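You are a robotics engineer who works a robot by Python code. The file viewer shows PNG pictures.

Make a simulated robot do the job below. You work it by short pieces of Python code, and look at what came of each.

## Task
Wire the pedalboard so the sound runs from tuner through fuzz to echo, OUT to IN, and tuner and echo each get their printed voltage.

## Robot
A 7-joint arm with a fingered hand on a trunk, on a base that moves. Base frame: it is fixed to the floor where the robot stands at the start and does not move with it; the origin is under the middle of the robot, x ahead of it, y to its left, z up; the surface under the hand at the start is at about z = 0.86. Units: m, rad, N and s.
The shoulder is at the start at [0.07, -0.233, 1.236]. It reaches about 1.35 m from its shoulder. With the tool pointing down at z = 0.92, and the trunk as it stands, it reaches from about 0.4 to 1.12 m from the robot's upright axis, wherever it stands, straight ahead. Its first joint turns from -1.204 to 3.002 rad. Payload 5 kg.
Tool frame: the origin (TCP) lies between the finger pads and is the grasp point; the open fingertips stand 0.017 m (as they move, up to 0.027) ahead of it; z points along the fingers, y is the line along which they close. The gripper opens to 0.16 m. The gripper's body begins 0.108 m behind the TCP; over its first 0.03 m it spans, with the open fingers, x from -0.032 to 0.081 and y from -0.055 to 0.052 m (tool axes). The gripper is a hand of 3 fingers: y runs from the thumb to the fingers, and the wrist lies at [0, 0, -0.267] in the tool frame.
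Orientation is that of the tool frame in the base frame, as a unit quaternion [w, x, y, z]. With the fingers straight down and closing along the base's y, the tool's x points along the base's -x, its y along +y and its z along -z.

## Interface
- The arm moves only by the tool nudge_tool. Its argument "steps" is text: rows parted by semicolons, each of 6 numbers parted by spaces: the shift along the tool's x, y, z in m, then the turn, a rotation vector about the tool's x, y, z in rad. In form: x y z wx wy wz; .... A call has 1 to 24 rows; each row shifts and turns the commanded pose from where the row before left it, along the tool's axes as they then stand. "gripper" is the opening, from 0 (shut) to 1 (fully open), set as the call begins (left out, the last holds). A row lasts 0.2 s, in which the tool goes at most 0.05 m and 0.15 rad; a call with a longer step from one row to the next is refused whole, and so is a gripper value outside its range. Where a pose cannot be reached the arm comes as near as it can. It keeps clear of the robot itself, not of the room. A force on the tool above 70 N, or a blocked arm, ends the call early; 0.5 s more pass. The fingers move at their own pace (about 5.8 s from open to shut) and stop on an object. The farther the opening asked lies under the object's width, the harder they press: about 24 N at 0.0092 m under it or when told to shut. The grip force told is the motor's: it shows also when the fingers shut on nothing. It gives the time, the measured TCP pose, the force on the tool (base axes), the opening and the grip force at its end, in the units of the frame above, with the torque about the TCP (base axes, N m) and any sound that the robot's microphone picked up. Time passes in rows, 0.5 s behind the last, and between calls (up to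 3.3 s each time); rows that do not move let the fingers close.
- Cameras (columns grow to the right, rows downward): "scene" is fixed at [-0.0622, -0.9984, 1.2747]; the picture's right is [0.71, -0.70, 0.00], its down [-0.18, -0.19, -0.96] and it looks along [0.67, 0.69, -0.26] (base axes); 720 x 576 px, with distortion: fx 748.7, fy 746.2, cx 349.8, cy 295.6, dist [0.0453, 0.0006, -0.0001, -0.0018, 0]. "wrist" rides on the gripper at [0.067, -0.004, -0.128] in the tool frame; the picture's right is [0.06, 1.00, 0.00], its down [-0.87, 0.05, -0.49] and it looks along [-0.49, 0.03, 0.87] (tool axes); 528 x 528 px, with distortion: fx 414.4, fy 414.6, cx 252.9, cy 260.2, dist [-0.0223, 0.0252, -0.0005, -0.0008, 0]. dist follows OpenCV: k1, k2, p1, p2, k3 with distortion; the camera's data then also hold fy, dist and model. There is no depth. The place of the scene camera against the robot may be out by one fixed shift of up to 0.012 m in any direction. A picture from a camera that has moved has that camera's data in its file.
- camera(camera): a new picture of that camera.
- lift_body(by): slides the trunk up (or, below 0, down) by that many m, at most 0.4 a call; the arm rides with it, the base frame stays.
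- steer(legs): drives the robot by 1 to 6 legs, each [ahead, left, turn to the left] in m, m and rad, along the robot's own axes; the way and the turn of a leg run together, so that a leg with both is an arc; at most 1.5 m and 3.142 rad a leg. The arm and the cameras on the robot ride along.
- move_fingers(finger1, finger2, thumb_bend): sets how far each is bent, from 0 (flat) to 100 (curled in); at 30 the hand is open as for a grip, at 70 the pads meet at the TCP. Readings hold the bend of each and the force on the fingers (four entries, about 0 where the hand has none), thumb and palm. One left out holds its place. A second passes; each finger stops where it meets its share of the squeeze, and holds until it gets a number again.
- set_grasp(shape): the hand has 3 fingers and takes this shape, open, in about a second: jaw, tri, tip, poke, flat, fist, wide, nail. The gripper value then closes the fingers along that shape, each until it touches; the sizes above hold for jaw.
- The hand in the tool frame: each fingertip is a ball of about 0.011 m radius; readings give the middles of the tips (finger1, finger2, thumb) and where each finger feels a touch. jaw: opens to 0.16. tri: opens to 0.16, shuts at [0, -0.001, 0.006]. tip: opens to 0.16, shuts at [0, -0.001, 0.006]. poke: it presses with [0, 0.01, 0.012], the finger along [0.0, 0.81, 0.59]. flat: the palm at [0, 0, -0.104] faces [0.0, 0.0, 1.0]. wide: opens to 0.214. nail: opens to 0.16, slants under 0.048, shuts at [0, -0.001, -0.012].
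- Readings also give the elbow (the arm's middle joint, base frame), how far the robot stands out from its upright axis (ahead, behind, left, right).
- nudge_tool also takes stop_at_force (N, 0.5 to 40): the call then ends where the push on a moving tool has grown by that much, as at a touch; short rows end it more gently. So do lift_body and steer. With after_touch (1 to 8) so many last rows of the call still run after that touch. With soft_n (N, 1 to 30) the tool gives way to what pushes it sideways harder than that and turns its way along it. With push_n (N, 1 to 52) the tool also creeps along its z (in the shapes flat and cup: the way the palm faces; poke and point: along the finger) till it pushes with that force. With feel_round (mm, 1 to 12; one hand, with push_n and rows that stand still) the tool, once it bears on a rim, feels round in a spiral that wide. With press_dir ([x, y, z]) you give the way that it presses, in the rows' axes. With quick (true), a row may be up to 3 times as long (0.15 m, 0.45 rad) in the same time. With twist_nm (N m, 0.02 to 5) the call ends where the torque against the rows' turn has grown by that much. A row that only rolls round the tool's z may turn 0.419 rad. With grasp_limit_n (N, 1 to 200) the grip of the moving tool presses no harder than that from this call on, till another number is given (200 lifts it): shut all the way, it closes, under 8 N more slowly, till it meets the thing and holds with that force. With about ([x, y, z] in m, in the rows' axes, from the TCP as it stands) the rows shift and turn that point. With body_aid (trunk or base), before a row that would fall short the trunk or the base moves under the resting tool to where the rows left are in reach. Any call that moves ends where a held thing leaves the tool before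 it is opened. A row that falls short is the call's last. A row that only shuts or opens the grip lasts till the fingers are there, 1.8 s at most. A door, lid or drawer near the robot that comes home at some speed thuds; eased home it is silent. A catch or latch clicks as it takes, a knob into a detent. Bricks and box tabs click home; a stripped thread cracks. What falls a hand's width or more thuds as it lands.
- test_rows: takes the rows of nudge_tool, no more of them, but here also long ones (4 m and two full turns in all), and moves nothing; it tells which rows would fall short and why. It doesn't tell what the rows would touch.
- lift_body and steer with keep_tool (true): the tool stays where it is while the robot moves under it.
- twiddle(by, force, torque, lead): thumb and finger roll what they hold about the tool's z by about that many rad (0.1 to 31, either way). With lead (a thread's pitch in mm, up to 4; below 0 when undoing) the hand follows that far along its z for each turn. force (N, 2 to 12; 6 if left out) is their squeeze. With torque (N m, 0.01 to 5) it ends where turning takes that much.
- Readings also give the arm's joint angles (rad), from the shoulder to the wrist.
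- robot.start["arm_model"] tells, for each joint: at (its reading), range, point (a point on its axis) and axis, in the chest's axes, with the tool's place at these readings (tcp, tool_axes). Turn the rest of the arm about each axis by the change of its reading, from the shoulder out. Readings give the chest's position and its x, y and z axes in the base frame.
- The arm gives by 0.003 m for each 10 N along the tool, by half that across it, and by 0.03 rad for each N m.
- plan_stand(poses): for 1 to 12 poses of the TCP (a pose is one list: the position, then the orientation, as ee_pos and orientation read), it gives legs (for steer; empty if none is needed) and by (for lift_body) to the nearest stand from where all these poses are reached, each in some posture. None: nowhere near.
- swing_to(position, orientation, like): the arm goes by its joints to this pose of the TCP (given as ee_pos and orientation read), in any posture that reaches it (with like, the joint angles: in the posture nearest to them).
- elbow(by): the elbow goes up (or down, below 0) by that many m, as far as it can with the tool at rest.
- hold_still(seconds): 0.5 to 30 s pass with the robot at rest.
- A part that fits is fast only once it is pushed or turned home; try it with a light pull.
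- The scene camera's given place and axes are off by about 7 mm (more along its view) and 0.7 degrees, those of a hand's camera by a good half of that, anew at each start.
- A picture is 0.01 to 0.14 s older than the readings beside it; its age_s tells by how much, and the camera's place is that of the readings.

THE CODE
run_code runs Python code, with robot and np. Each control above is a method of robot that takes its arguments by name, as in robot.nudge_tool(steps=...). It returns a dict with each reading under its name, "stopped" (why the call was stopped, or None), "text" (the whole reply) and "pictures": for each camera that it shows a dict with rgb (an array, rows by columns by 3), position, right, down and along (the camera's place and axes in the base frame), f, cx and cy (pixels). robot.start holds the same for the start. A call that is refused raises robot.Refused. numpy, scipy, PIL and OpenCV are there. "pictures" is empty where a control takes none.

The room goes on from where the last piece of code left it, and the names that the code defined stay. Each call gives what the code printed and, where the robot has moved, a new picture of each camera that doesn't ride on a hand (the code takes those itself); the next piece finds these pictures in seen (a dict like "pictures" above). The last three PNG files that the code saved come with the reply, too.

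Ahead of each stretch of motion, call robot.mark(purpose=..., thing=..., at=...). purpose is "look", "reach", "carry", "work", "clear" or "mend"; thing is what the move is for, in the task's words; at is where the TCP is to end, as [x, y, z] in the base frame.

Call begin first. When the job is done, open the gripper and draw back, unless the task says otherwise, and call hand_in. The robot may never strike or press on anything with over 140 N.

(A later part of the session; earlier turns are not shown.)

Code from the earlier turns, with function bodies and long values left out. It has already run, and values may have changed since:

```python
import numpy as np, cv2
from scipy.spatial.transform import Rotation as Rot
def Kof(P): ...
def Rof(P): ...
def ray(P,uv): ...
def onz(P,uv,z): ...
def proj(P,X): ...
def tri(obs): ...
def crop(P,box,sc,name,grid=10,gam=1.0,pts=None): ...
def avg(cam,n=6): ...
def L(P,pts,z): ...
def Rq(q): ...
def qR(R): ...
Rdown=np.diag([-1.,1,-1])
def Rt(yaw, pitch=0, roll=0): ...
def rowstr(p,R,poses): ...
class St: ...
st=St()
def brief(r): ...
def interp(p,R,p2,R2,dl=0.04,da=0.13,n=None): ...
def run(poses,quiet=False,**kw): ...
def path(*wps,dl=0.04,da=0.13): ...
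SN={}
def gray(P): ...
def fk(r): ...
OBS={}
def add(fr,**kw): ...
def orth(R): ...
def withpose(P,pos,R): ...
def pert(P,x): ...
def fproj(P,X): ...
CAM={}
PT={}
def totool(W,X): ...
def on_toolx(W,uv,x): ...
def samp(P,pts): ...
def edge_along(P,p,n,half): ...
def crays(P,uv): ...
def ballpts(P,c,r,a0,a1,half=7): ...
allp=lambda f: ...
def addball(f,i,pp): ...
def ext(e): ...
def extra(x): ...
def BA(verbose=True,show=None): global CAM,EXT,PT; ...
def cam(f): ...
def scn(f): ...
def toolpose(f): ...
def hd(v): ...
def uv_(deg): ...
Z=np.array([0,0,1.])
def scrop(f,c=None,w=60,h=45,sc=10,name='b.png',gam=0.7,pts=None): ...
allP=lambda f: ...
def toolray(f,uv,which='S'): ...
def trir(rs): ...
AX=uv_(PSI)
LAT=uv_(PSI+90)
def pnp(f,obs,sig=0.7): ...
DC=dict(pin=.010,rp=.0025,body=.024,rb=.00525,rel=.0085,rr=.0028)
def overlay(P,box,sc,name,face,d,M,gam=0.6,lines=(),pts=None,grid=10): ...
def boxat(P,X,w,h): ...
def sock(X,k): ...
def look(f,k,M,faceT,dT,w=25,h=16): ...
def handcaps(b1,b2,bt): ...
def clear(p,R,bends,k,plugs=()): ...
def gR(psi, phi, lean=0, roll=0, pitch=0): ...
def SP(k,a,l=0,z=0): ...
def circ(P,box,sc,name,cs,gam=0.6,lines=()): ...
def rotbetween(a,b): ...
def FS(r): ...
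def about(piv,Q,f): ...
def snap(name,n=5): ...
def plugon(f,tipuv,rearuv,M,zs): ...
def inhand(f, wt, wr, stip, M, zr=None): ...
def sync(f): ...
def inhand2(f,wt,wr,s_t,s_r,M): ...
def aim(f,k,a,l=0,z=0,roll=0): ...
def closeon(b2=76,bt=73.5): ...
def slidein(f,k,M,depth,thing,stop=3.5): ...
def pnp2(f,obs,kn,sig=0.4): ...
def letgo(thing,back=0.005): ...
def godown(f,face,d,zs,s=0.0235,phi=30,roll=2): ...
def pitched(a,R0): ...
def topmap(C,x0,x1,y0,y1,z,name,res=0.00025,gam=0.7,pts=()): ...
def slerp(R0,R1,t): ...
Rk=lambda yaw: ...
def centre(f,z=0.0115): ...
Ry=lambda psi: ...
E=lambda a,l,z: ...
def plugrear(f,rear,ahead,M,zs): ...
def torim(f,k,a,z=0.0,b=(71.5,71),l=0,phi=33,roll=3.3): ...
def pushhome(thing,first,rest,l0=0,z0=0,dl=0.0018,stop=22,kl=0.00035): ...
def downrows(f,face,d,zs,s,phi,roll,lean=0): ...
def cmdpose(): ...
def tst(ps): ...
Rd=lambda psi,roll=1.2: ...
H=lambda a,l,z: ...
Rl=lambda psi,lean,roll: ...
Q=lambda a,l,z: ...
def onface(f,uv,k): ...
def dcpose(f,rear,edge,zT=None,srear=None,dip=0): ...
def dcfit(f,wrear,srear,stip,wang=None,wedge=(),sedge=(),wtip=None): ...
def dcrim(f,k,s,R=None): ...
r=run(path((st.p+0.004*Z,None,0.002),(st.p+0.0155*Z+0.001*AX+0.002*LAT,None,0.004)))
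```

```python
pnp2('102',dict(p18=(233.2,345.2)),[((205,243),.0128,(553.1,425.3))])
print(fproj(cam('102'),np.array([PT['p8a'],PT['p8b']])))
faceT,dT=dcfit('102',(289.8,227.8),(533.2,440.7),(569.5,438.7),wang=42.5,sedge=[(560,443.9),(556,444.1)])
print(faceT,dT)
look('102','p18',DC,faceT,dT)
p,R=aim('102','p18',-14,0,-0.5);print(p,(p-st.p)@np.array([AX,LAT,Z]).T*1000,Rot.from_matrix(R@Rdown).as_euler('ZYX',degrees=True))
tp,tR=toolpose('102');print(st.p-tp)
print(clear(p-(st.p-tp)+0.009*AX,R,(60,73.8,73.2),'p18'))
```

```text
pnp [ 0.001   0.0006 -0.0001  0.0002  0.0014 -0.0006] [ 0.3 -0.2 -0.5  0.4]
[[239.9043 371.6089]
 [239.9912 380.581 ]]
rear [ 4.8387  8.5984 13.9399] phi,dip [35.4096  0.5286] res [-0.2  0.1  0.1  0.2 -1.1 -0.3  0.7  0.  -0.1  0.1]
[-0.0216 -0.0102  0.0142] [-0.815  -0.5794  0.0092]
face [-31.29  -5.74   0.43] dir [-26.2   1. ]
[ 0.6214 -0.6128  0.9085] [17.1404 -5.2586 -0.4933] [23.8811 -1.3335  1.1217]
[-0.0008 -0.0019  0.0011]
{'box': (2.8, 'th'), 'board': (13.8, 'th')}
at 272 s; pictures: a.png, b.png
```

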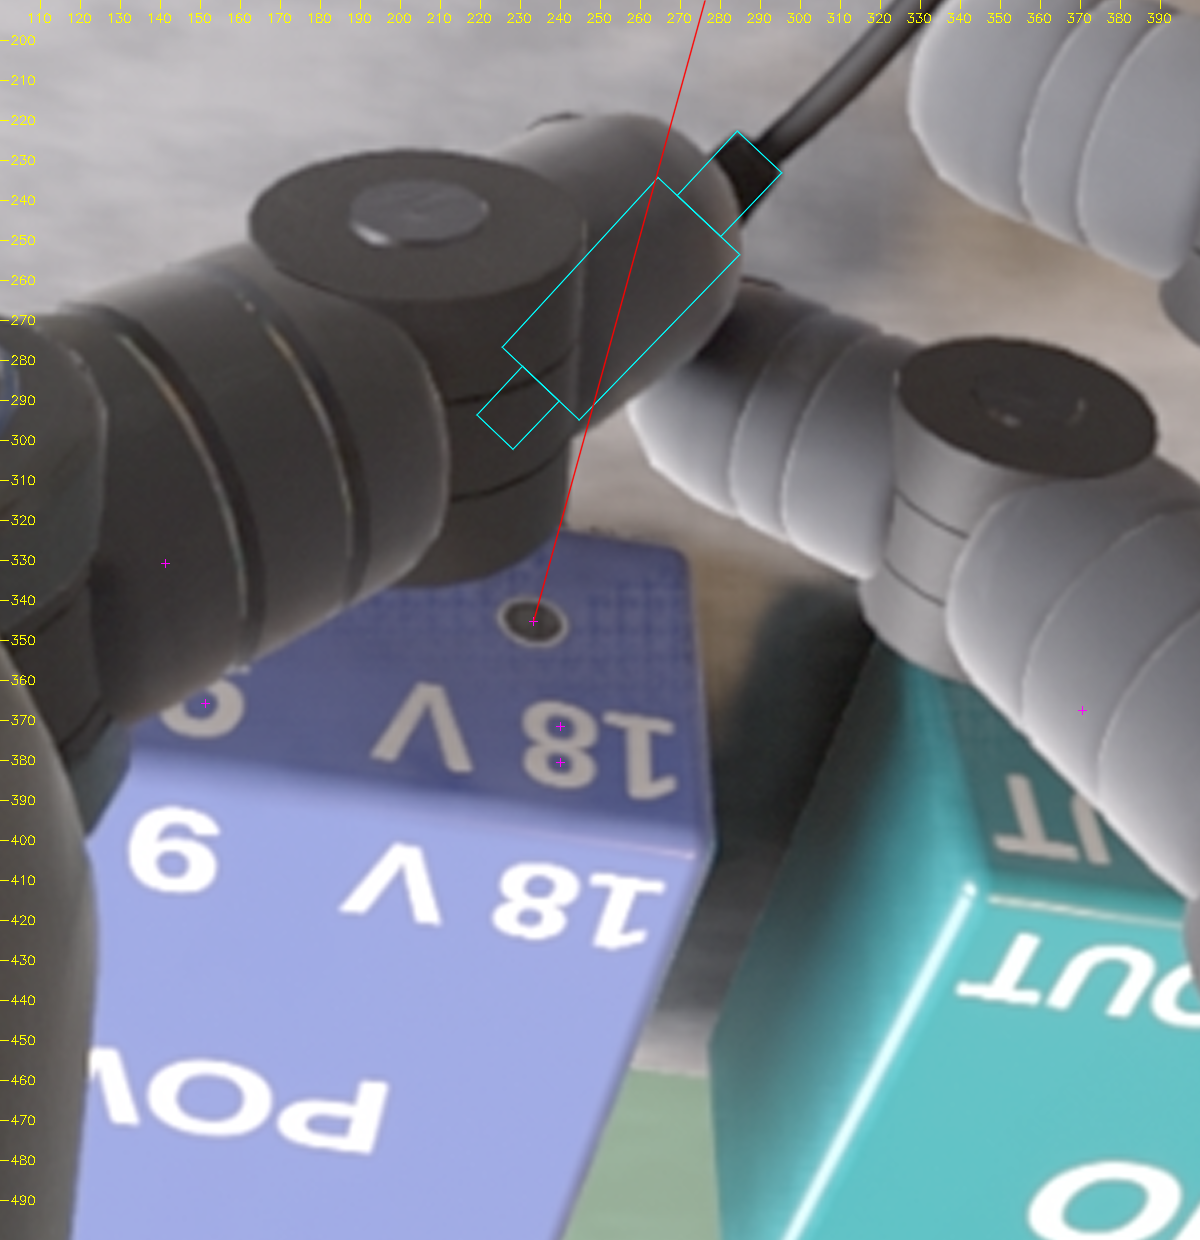

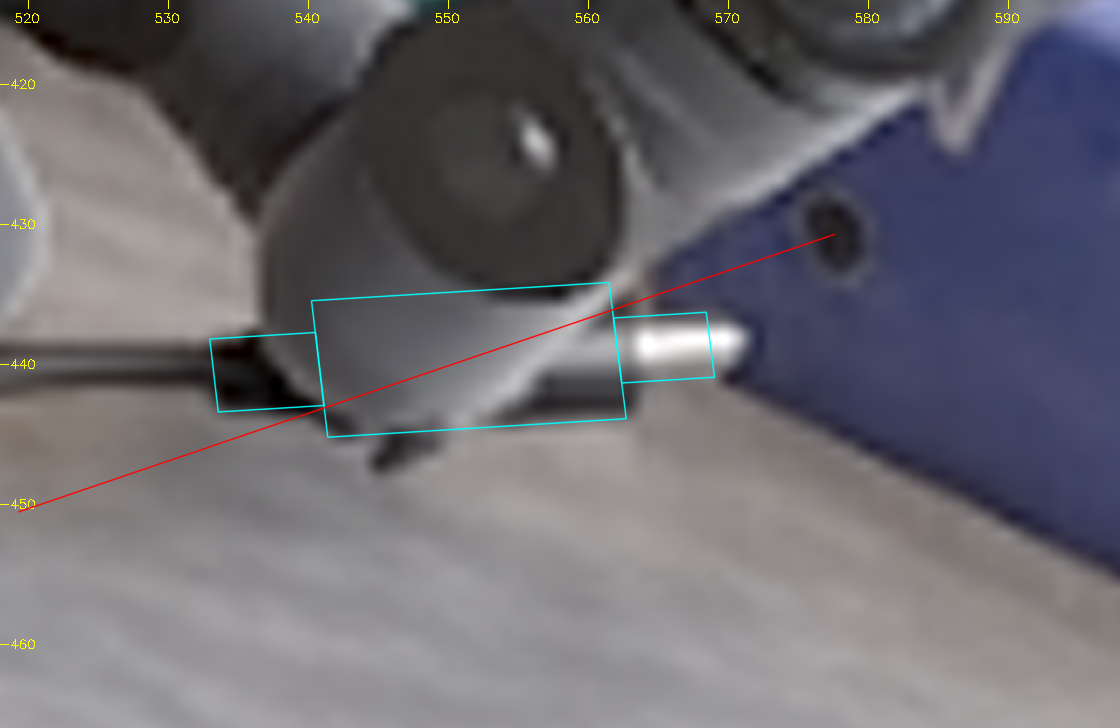

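```python
ps=path((p,R,0.003),da=0.06);tst(ps)
robot.mark(purpose='carry',thing='short power lead',at=p.tolist())
r=run(ps)
snap('103');SN['103']=(SN['103'][0],avg('scene',8))
crop(SN['103'][0],(150,190,400,420),4,'a.png',gam=0.5,grid=10,pts=fproj(cam('103'),np.array([PT['p8a'],PT['p8b'],PT['p18']])));scrop('103',w=40,h=30,sc=14,gam=0.55)
```

```text
8 every row is in reach
t 274.5 p [0.6218, -0.6125, 0.9086] ypr [23.64  1.29  1.13] F [0.0, -0.2, 0.0] T [-0.03, 0.0, 0.03] gap 0.0236 gf 10.5 stop None
   tips [[0.0146, 0.0306, 0.0057], [-0.0155, 0.0098, 0.0031], [-0.0004, -0.0053, 0.0024]] ff [0.0, 9.7, 0.1, 0.1, 9.9, 0.0] q [1.67, 1.3, -2.077, 1.777, -1.14, -0.042, 0.045]
    touch : [None, [-0.0089, 0.0062, 0.0152], [-0.0039, -0.001, 0.0112]]
    joints allow a turn about the tool's z of : [2.967, -2.967]
at 274 s; pictures: scene, a.png, b.png
```

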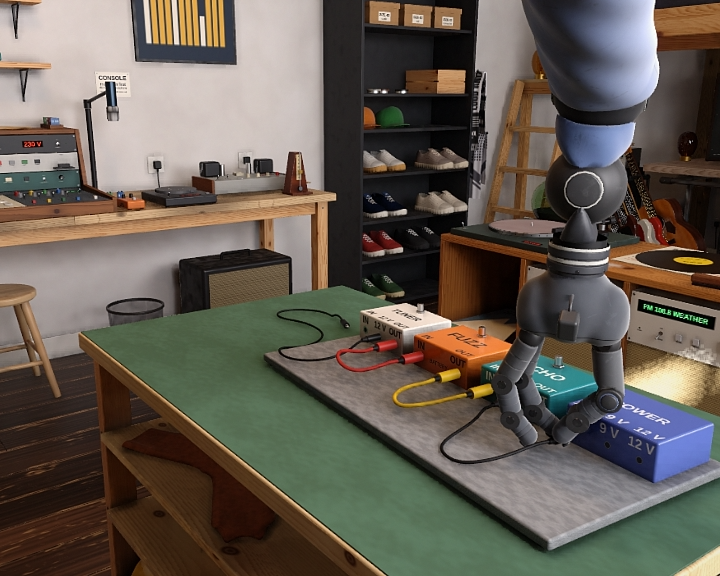

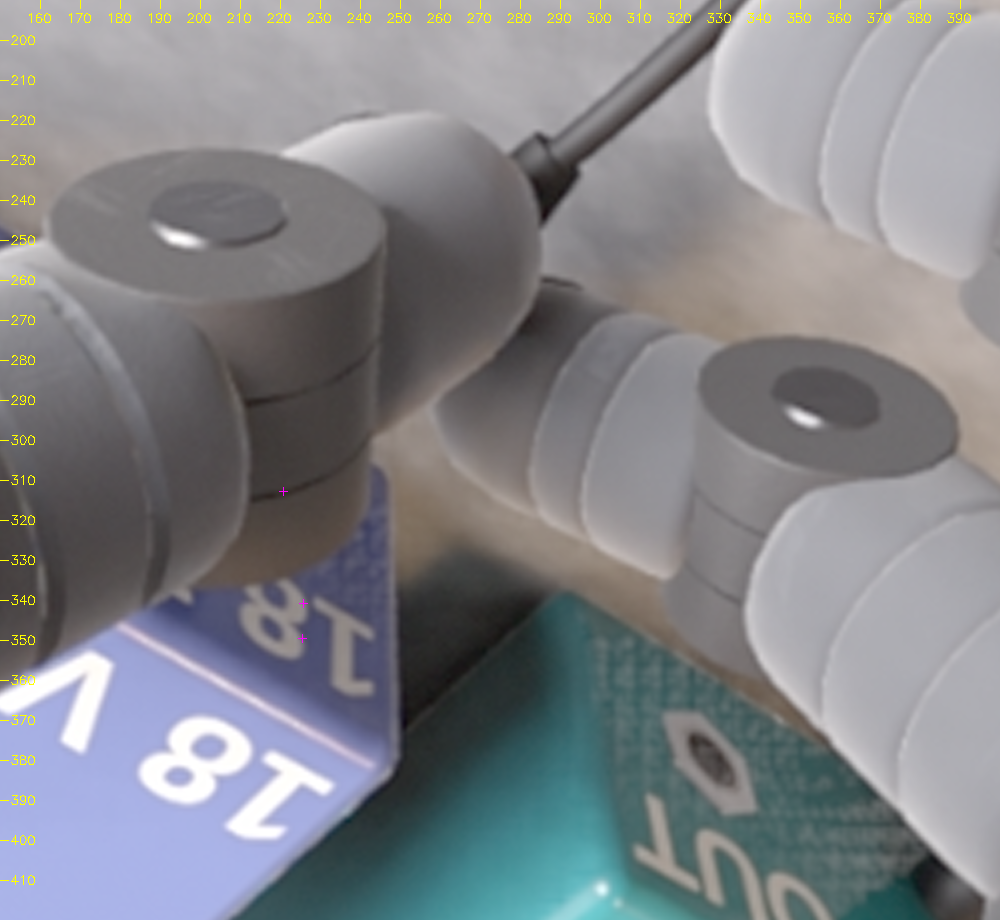

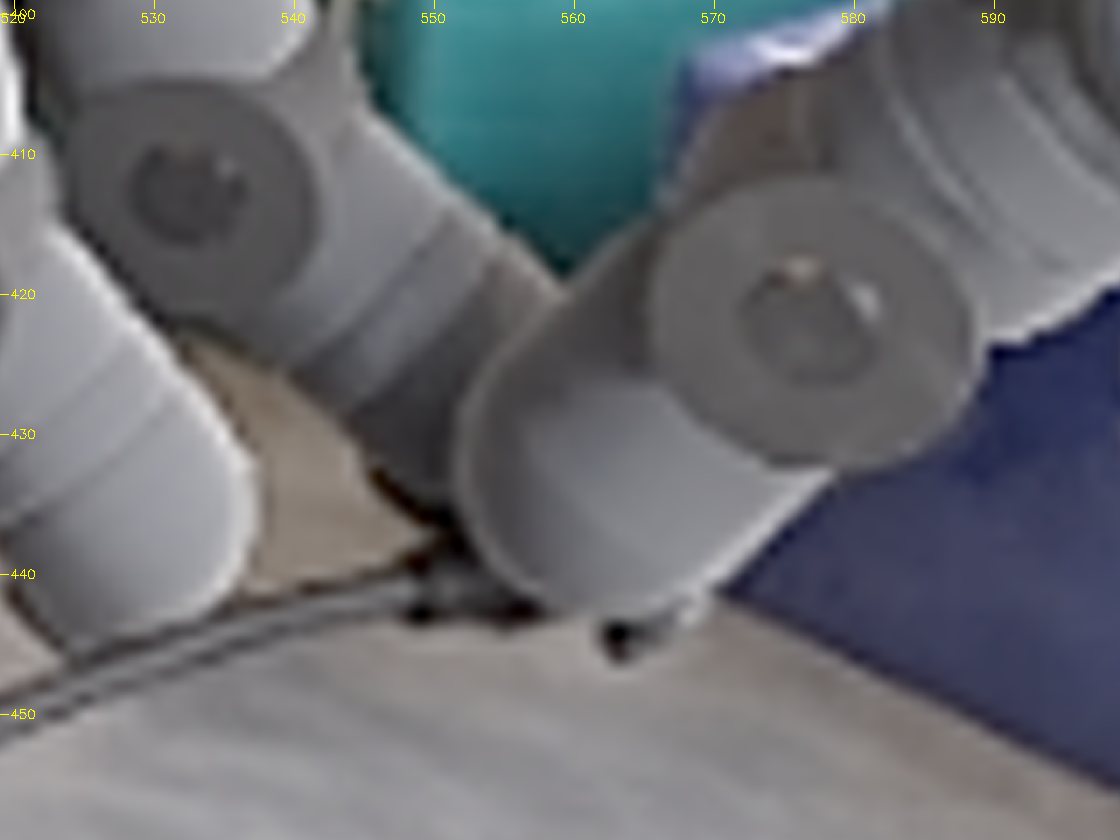

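```python
crop(SN['103'][0],(195,320,255,380),16,'c.png',gam=0.6,grid=5)
pnp2('103',dict(p8b=(220.7,348.4)),[((204.6,243.2),.0128,(577.0,422.1))])
print(fproj(cam('103'),np.array([PT['p8a'],PT['p8b'],PT['eOUT']])))
look('103','p18',DC,faceT,dT)
tp,tR=toolpose('103');print(st.p-tp)
X,e=trir([ray(cam('103'),(289.7,228)),ray(CAM['S'],(548.3,441))]);print('rear',sock(X,'p18'),e)
```

```text
pnp [ 0.002   0.0002 -0.0014  0.0002  0.0001  0.0011] [-0.5 -0.2  1.6  0.8]
[[220.8423 339.7287]
 [220.5109 348.3388]
 [327.7644 380.1774]]
face [-15.13  -1.88   0.15] dir [-0.4 -0.2]
[ 0.0007 -0.0004  0.0004]
rear [-47.77  -1.52   0.5 ] [0.2, 0.2]
at 274 s; pictures: c.png, a.png, b.png
```

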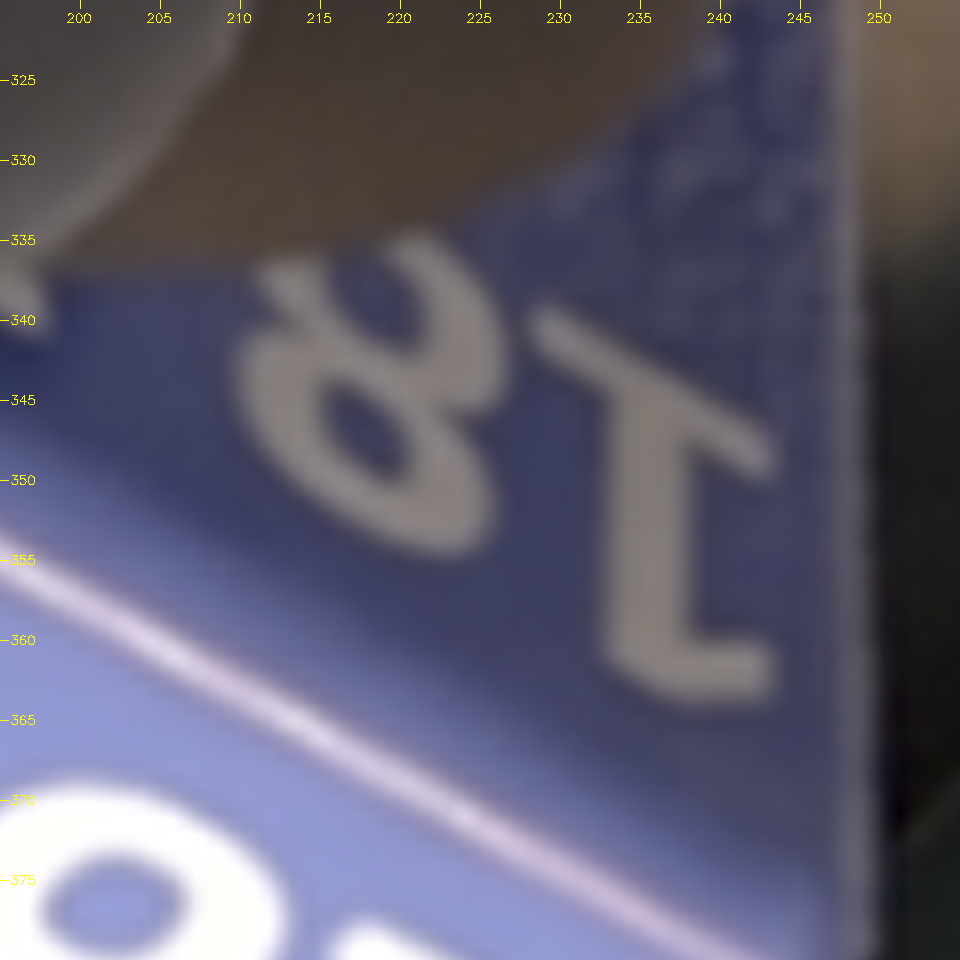

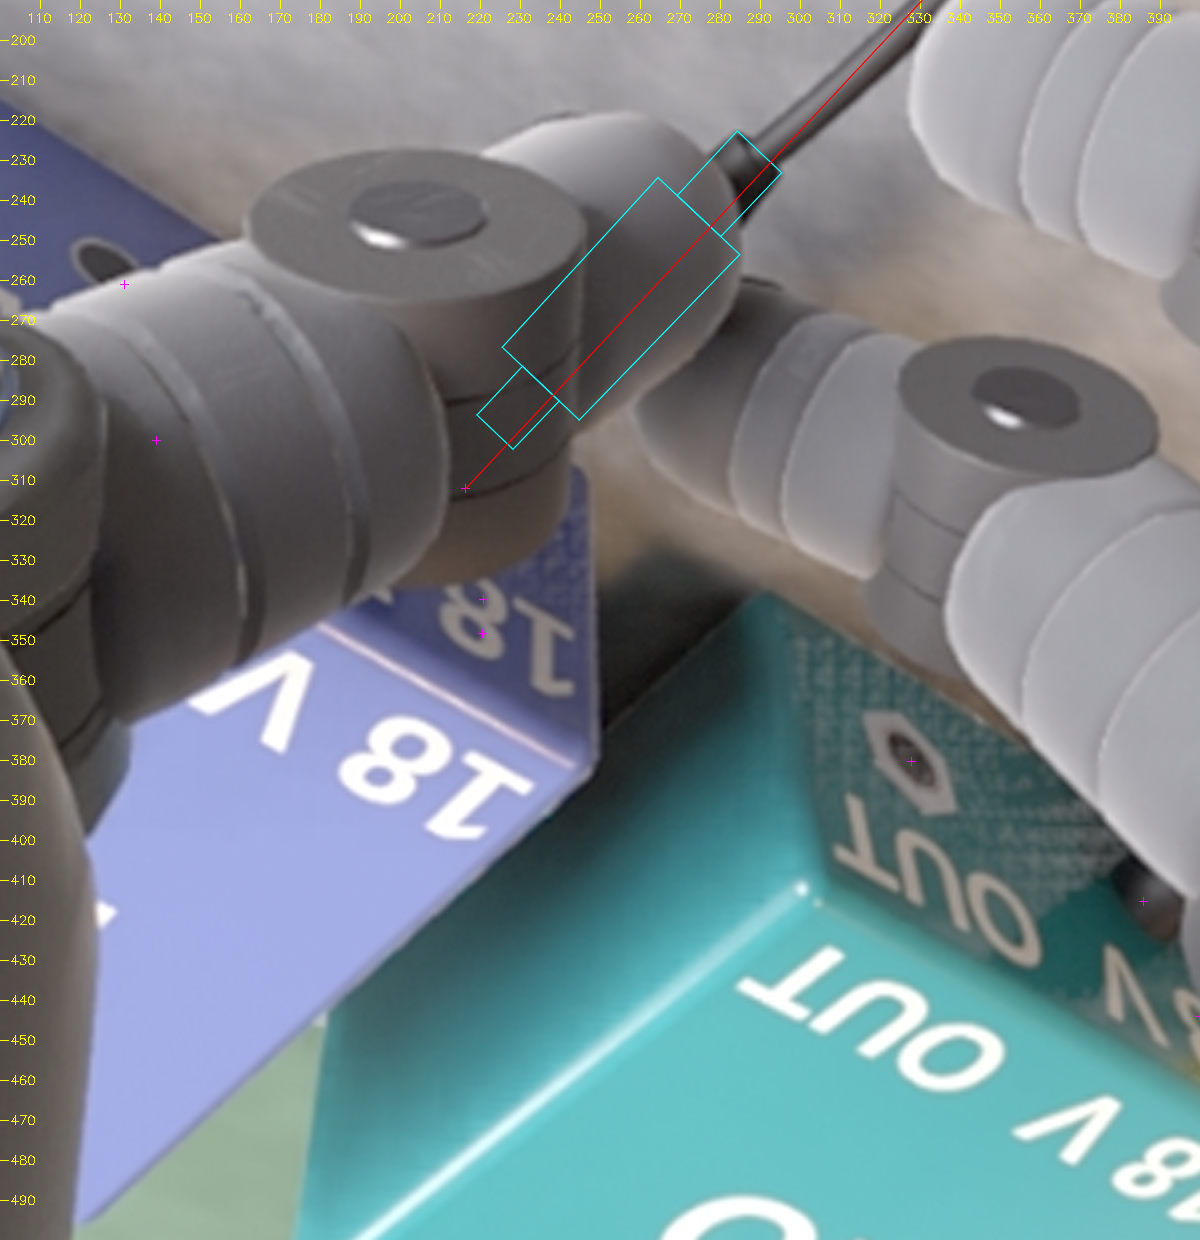

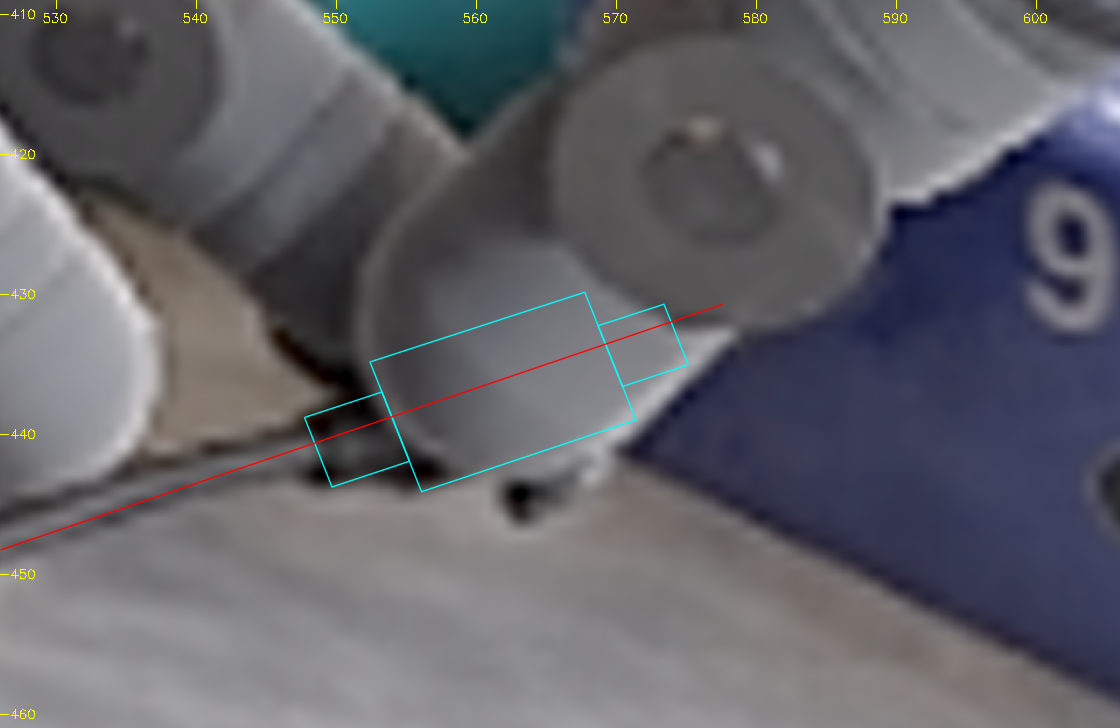

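```python
for obs in (dict(p8b=(218.0,347.0),p9=(126.3,256.6),eOUT=(327.6,379.6)),dict(p8b=(218.0,347.0))):
  for kn in ([((204.6,243.2),.0128,(577.0,422.1)),((356.3,289.5),-.004,(532.5,412.7))],[((204.6,243.2),.0128,(577.0,422.1))]):
    pnp2('103',obs,kn)
    tp,tR=toolpose('103');print(sock(tp+tR@faceT,'p18'),st.p-tp,fproj(cam('103'),np.array([PT['p9'],PT['eOUT']])).round(1).tolist())
    X,e=trir([ray(cam('103'),(289.7,228)),ray(CAM['S'],(548.3,441))]);print('   rear',sock(X,'p18'),e)
look('103','p18',DC,faceT,dT)
```

```text
pnp [ 0.0024  0.0019  0.0017  0.0023  0.0017 -0.0001] [-0.3 -1.7  1.1  1.3 -0.8 -0.6 -0.1  2.  -0.4  1.8]
[-13.43   0.46  -1.87] [-0.0015 -0.0023  0.0023] [[126.7, 257.1], [327.3, 379.4]]
   rear [-46.19   0.2   -0.57] [0.0, 0.0]
pnp [ 0.0025  0.0017  0.002   0.0013  0.0013 -0.0009] [-0.3 -1.4  0.9  1.1 -0.5 -0.2 -0.1  2.4]
[-13.32   0.52  -2.08] [-0.0016 -0.0023  0.0026] [[126.7, 257.0], [327.4, 379.5]]
   rear [-46.16   0.18  -0.58] [0.0, 0.0]
pnp [ 0.0024  0.0008 -0.0006 -0.0002  0.0022 -0.0006] [ 0.4 -0.1 -0.   0.4 -0.6  0.1]
[-14.85  -0.63  -0.2 ] [ 0.0001 -0.0015  0.0007] [[128.4, 259.1], [326.1, 379.3]]
   rear [-47.28  -0.62   0.1 ] [0.1, 0.1]
pnp [ 0.0025  0.0008 -0.0006 -0.0003  0.002  -0.0005] [ 0.2 -0.  -0.1  0.4]
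[-14.88  -0.62  -0.19] [ 0.0002 -0.0015  0.0007] [[128.3, 259.1], [326.0, 379.3]]
   rear [-47.3   -0.62   0.11] [0.1, 0.1]
face [-14.88  -0.62  -0.19] dir [-0.2 -0.2]
at 274 s; pictures: a.png, b.png
```

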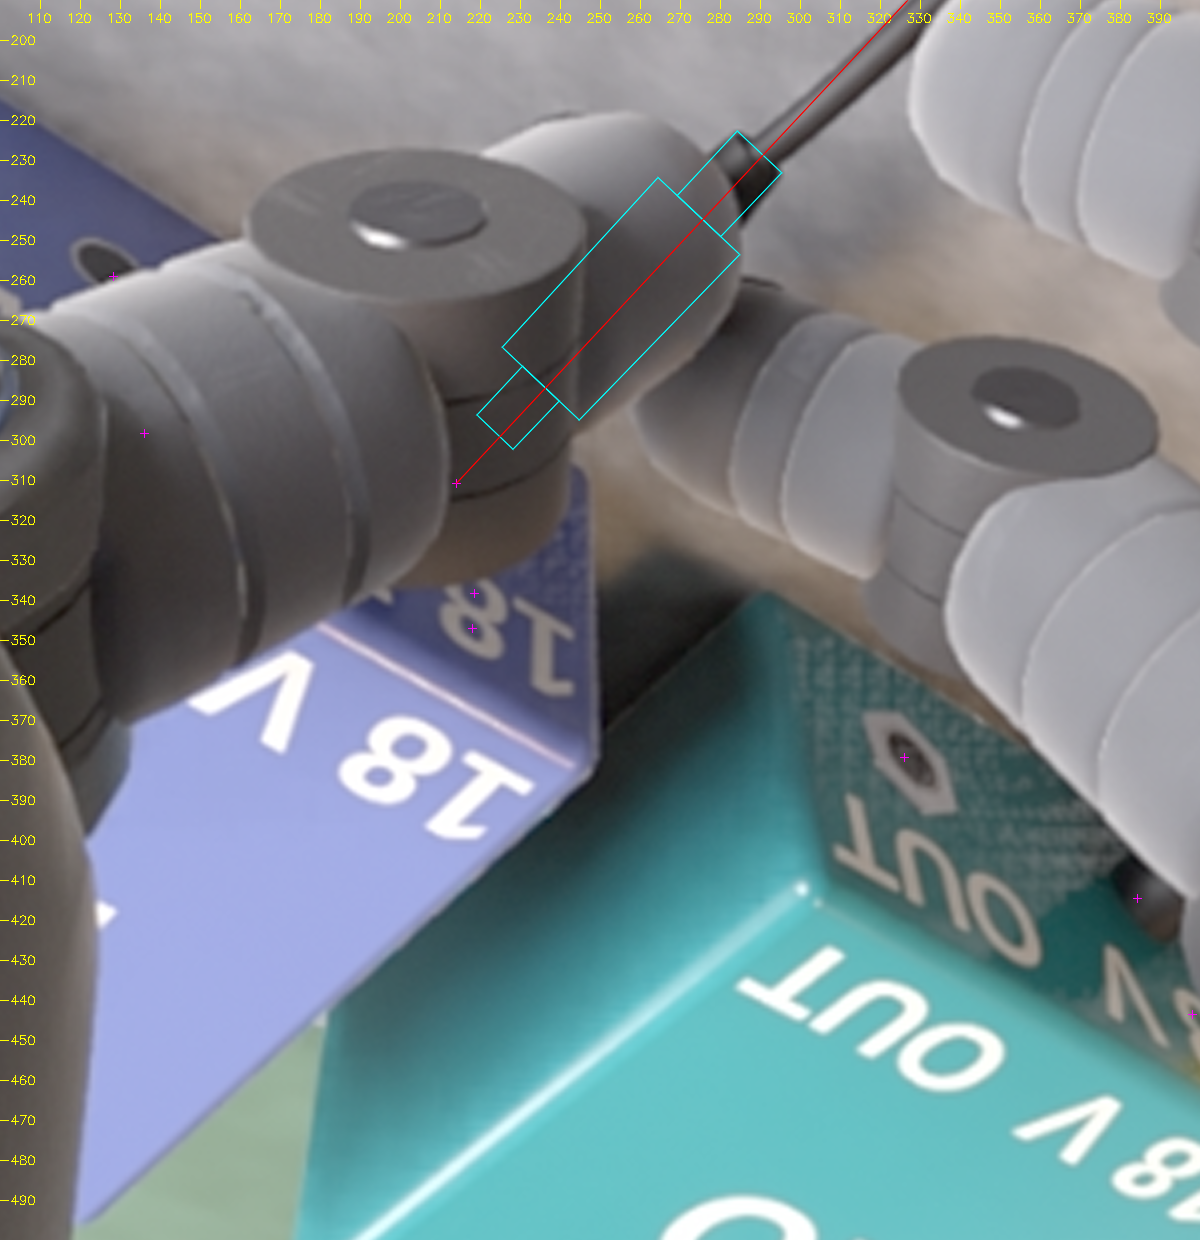

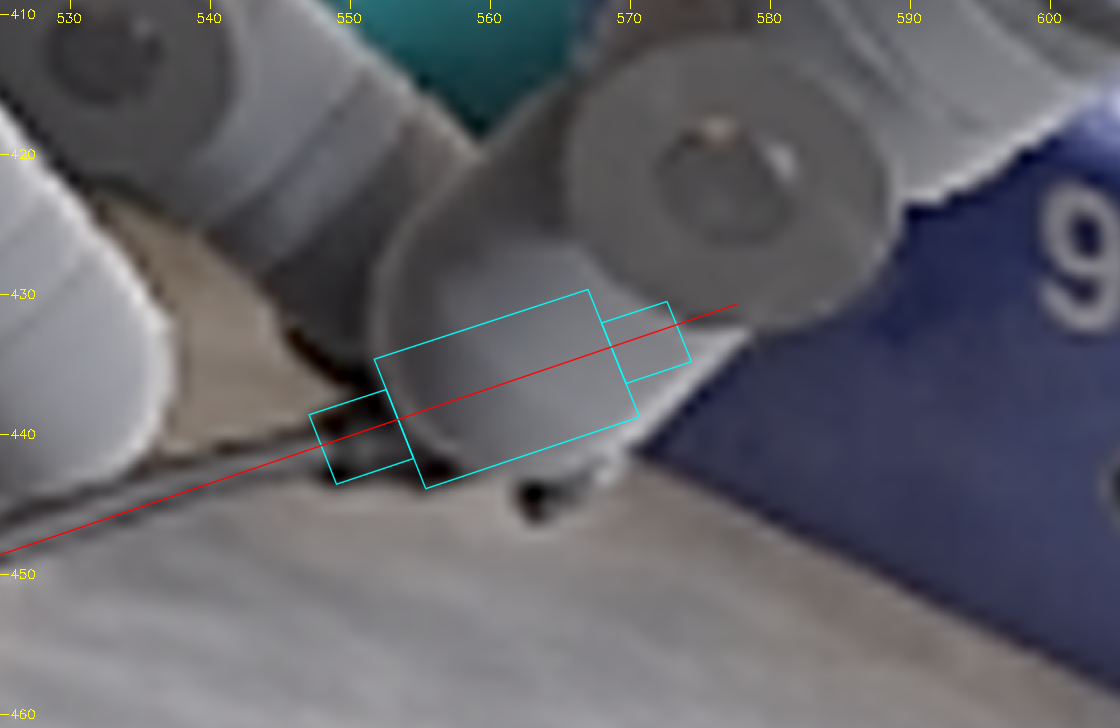

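```python
p0=st.p+0.0003*LAT-0.0001*Z
robot.mark(purpose='work',thing='short power lead',at=(p0+0.0105*AX).tolist())
r=run(path((p0+0.002*AX,None,0.002),(p0+0.0105*AX,None,0.001)),stop_at_force=3);FS(r)
snap('104');SN['104']=(SN['104'][0],avg('scene',8))
crop(SN['104'][0],(150,190,400,420),4,'a.png',gam=0.5,grid=10);scrop('104',w=40,h=30,sc=14,gam=0.55)
```

```text
t 277.1 p [0.6288, -0.6147, 0.9067] ypr [23.64  1.2   1.27] F [-1.5, 0.2, -0.4] T [-0.04, 0.01, 0.0] gap 0.0237 gf 10.2 stop stopped in row 11: the force on the tool changed by as much as was asked; the commanded pose now lies on the row's line, as far along as the tool got
   tips [[0.0146, 0.0306, 0.0057], [-0.0155, 0.0098, 0.0031], [-0.0002, -0.0055, 0.0034]] ff [0.1, 9.2, 0.0, 0.0, 9.8, 0.0] q [1.665, 1.286, -2.072, 1.756, -1.138, -0.035, 0.042]
    touch : [None, [-0.0091, 0.0049, 0.0149], [-0.0047, -0.0018, 0.0119]]
    joints allow a turn about the tool's z of : [2.967, -2.967]
    stopped in row 11 : the force on the tool changed by as much as was asked; the commanded pose now lies on the row's line, as far along as the tool got
   F along,lat,z [-1.5 -0.1 -0.4]
at 277 s; pictures: scene, a.png, b.png
```

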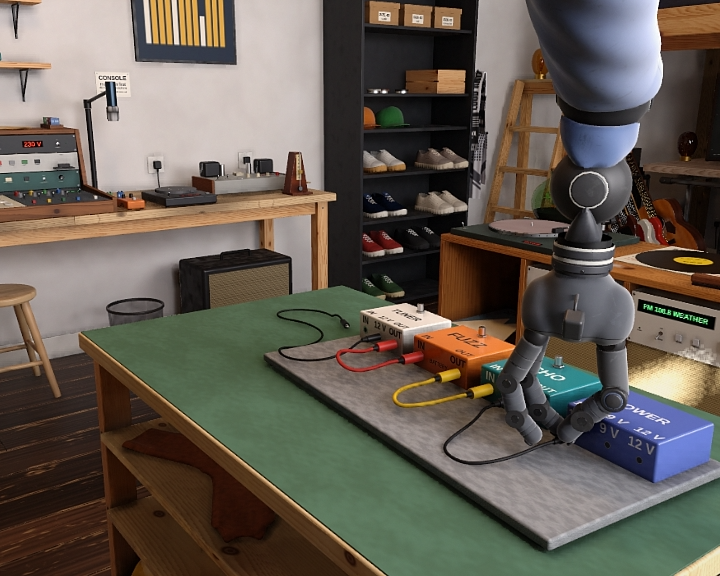

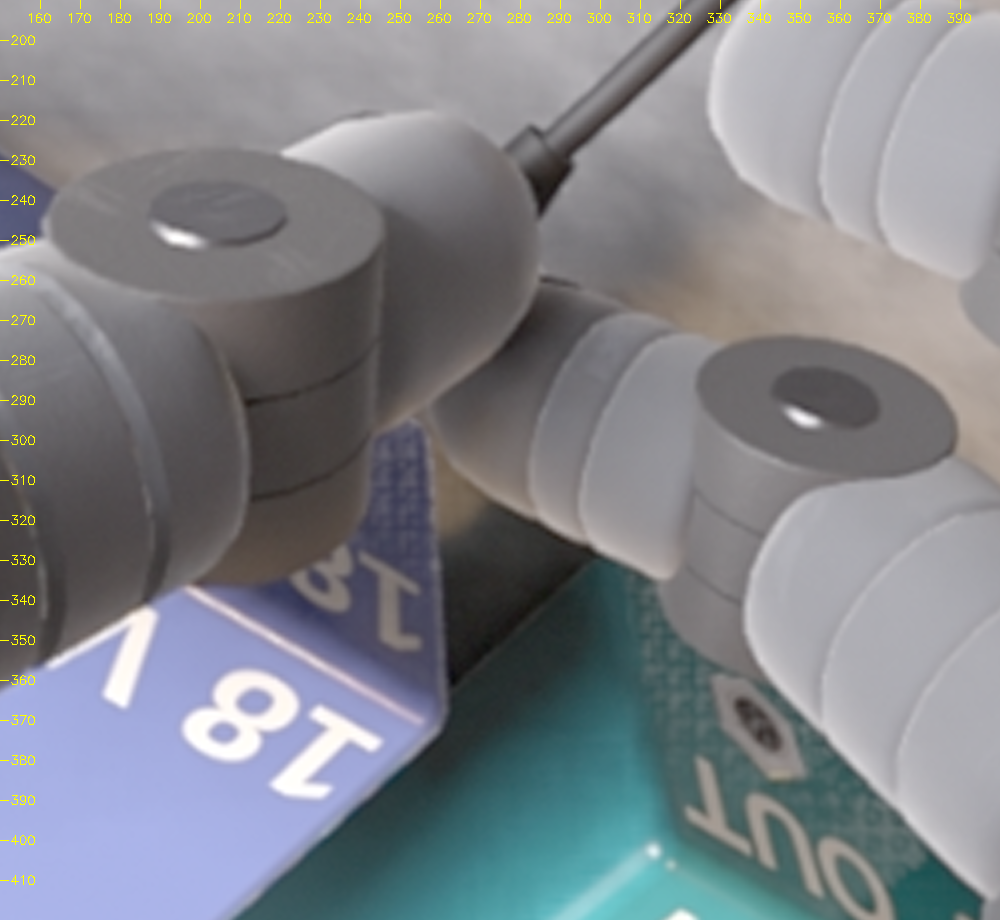

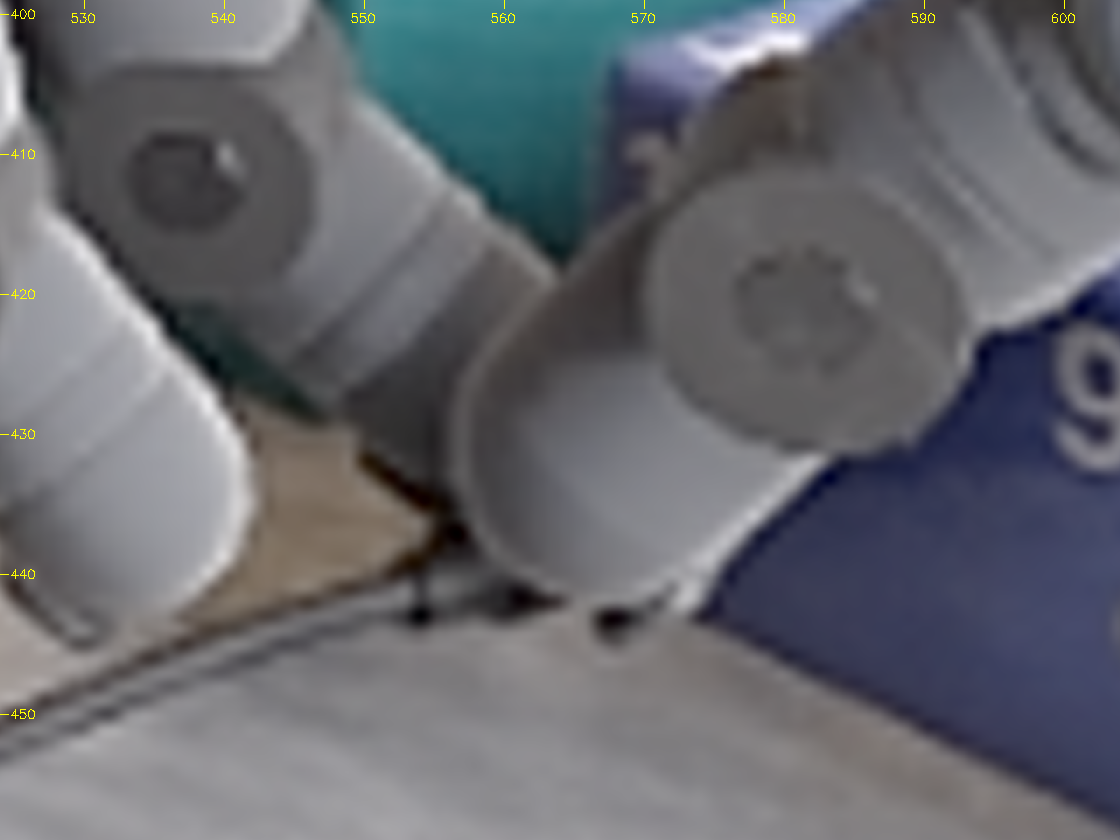

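```python
crop(SN['104'][0],(205,305,265,365),16,'c.png',gam=0.6,grid=5)
pnp2('104',dict(p8b=(230.5,336.4)),[((204.6,243.2),.0128,(581.6,421.2)),((356.3,289.5),-.004,(537.3,412))])
look('104','p18',DC,faceT,dT)
tp,tR=toolpose('104');print(st.p-tp)
X,e=trir([ray(cam('104'),(287.7,226.2)),ray(CAM['S'],(553.7,440.8))]);print('rear',sock(X,'p18'),e)
print(cmdpose()[0],st.p)
```

```text
pnp [ 0.0016 -0.0006 -0.0009  0.0008  0.001   0.0002] [ 0.  -0.2  0.6  0.5 -0.5  0.1]
face [-7.29 -0.65 -1.22] dir [-0.2 -0.3]
[ 0.0001 -0.0018 -0.0001]
rear [-39.7   -1.51  -1.3 ] [0.1, 0.1]
[ 0.6293 -0.6136  0.9075] [ 0.6288 -0.6147  0.9067]
at 277 s; pictures: scene, c.png, a.png, b.png
```

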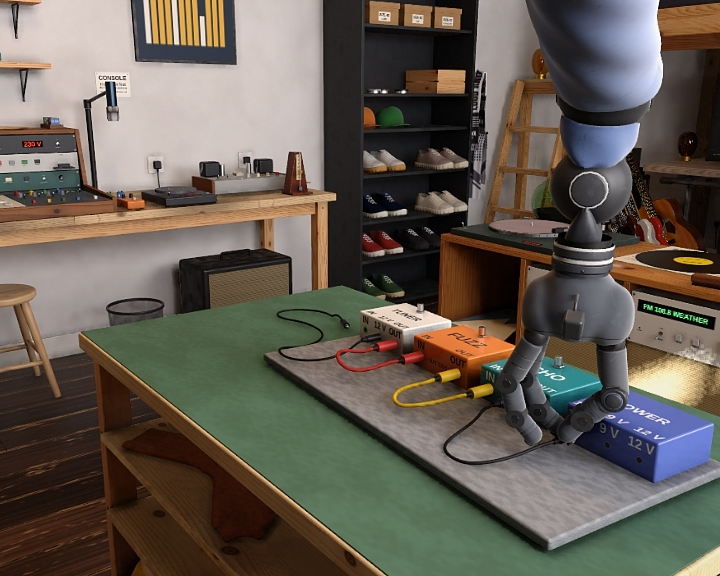

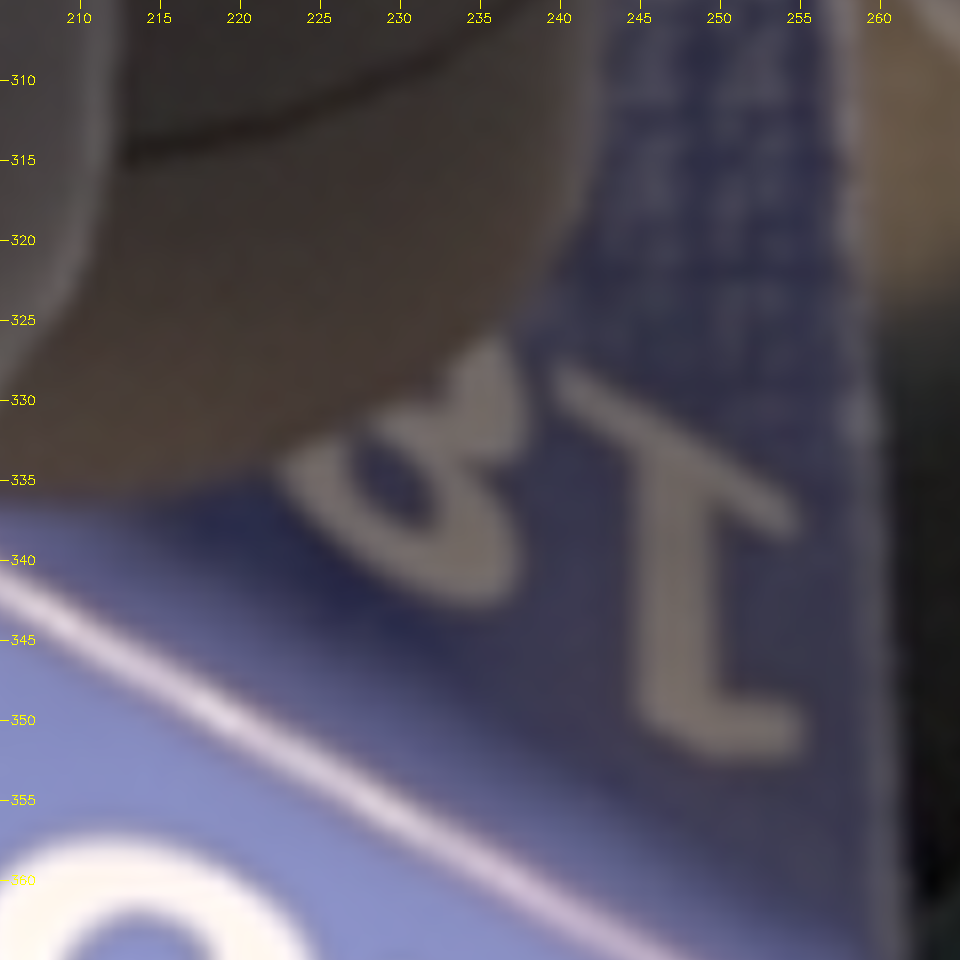

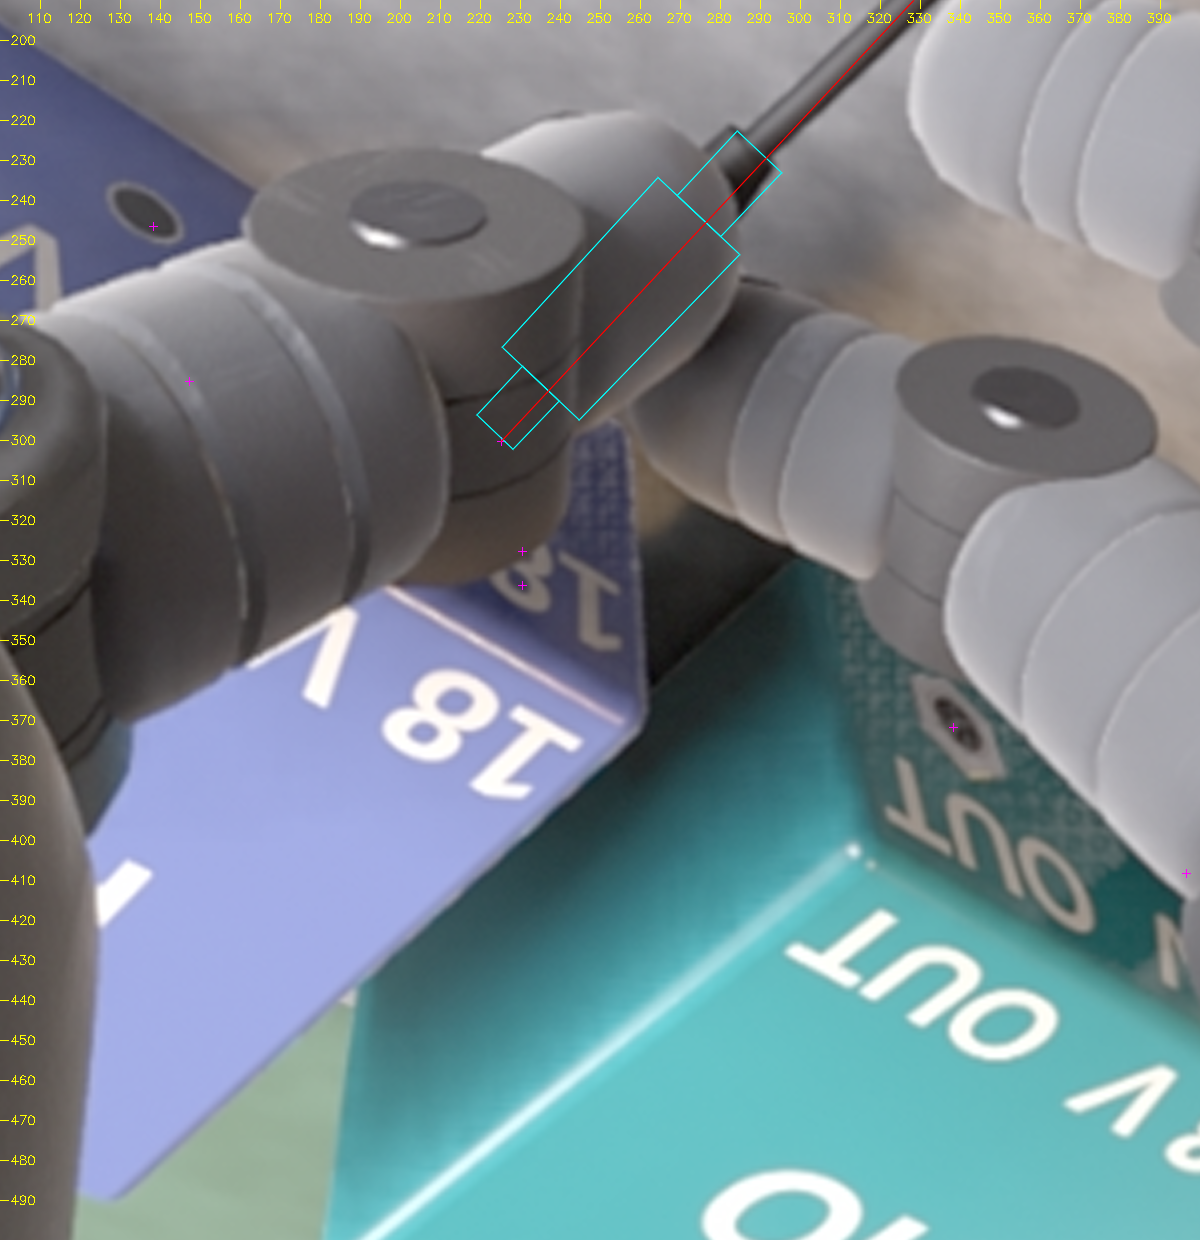

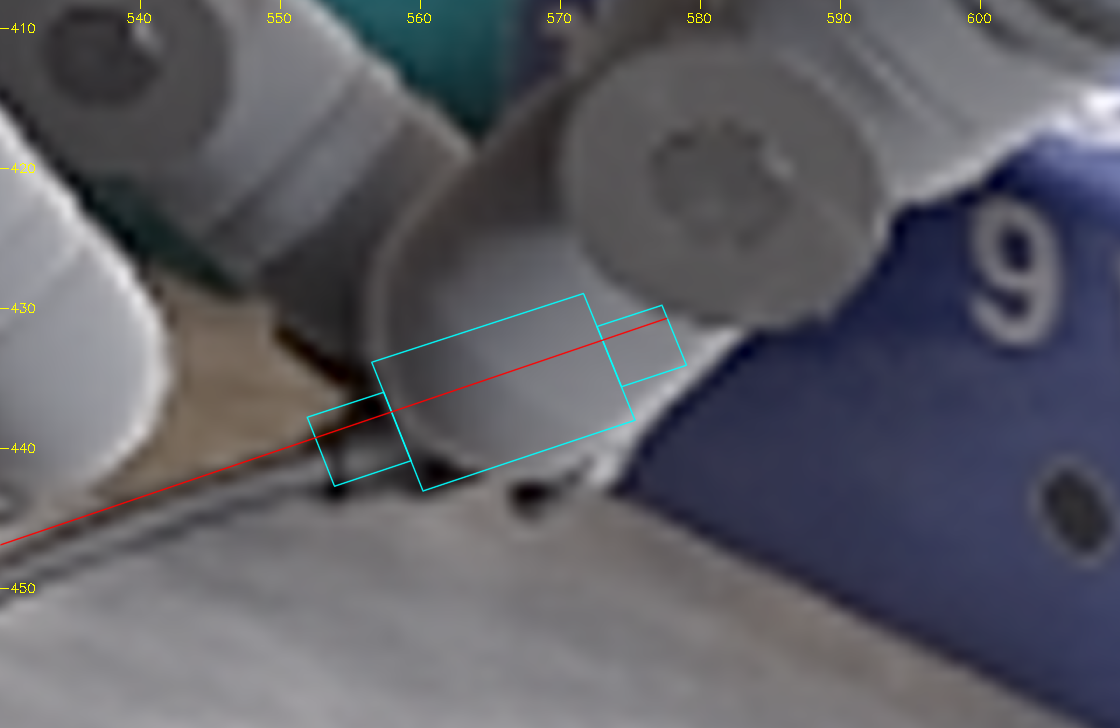

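```python
kn=[((204.6,243.2),.0128,(581.6,421.2)),((356.3,289.5),-.004,(537.3,412))]
for obs in (dict(p8b=(229.6,335.0),p9=(136.2,243.2),eOUT=(339.4,370.6)),dict(p8b=(229.6,335.0))):
    pnp2('104',obs,kn)
    tp,tR=toolpose('104');print(sock(tp+tR@faceT,'p18'),st.p-tp)
    X,e=trir([ray(cam('104'),(287.7,226.2)),ray(CAM['S'],(553.7,440.8))]);print('rear',sock(X,'p18'),e)
    print(clear(tp,tR,(60,73.8,73.2),'p18'))
r=robot.hold_still(seconds=0.5);st.last=r;brief(r);FS(r)
```

```text
pnp [0.0019 0.0005 0.0013 0.0013 0.     0.0009] [ 0.6 -1.2  0.5  0.7 -1.  -0.  -0.   1.4 -0.7  1. ]
[-5.87  0.7  -2.54] [-0.0015 -0.0029  0.0012]
rear [-38.4   -0.34  -2.13] [0.1, 0.1]
{'box': (2.7, 'th'), 'board': (11.9, 'th')}
pnp [ 0.0018 -0.     -0.0002  0.0003  0.0015 -0.0005] [ 0.4 -0.1  0.1  0.3 -0.9 -0.1]
[-6.75  0.1  -1.52] [-0.0006 -0.0024  0.0002]
rear [-39.06  -0.83  -1.73] [0.2, 0.2]
{'box': (3.9, 'th'), 'board': (12.9, 'th')}
t 277.6 p [0.6288, -0.6147, 0.9067] ypr [23.64  1.2   1.27] F [-1.9, 0.2, -0.1] T [0.01, 0.06, 0.01] gap 0.0237 gf 9.7 stop None
   tips [[0.0146, 0.0306, 0.0057], [-0.0155, 0.0098, 0.0031], [-0.0002, -0.0055, 0.0034]] ff [0.1, 9.1, 0.0, 0.0, 9.7, 0.0] q [1.665, 1.286, -2.072, 1.758, -1.138, -0.035, 0.042]
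    mean force : [-1.27, 0.05, -0.28]
    touch : [None, [-0.009, 0.0048, 0.014], [-0.0055, -0.0022, 0.012]]
   F along,lat,z [-1.3 -0.2 -0.3]
at 278 s; pictures: scene
```

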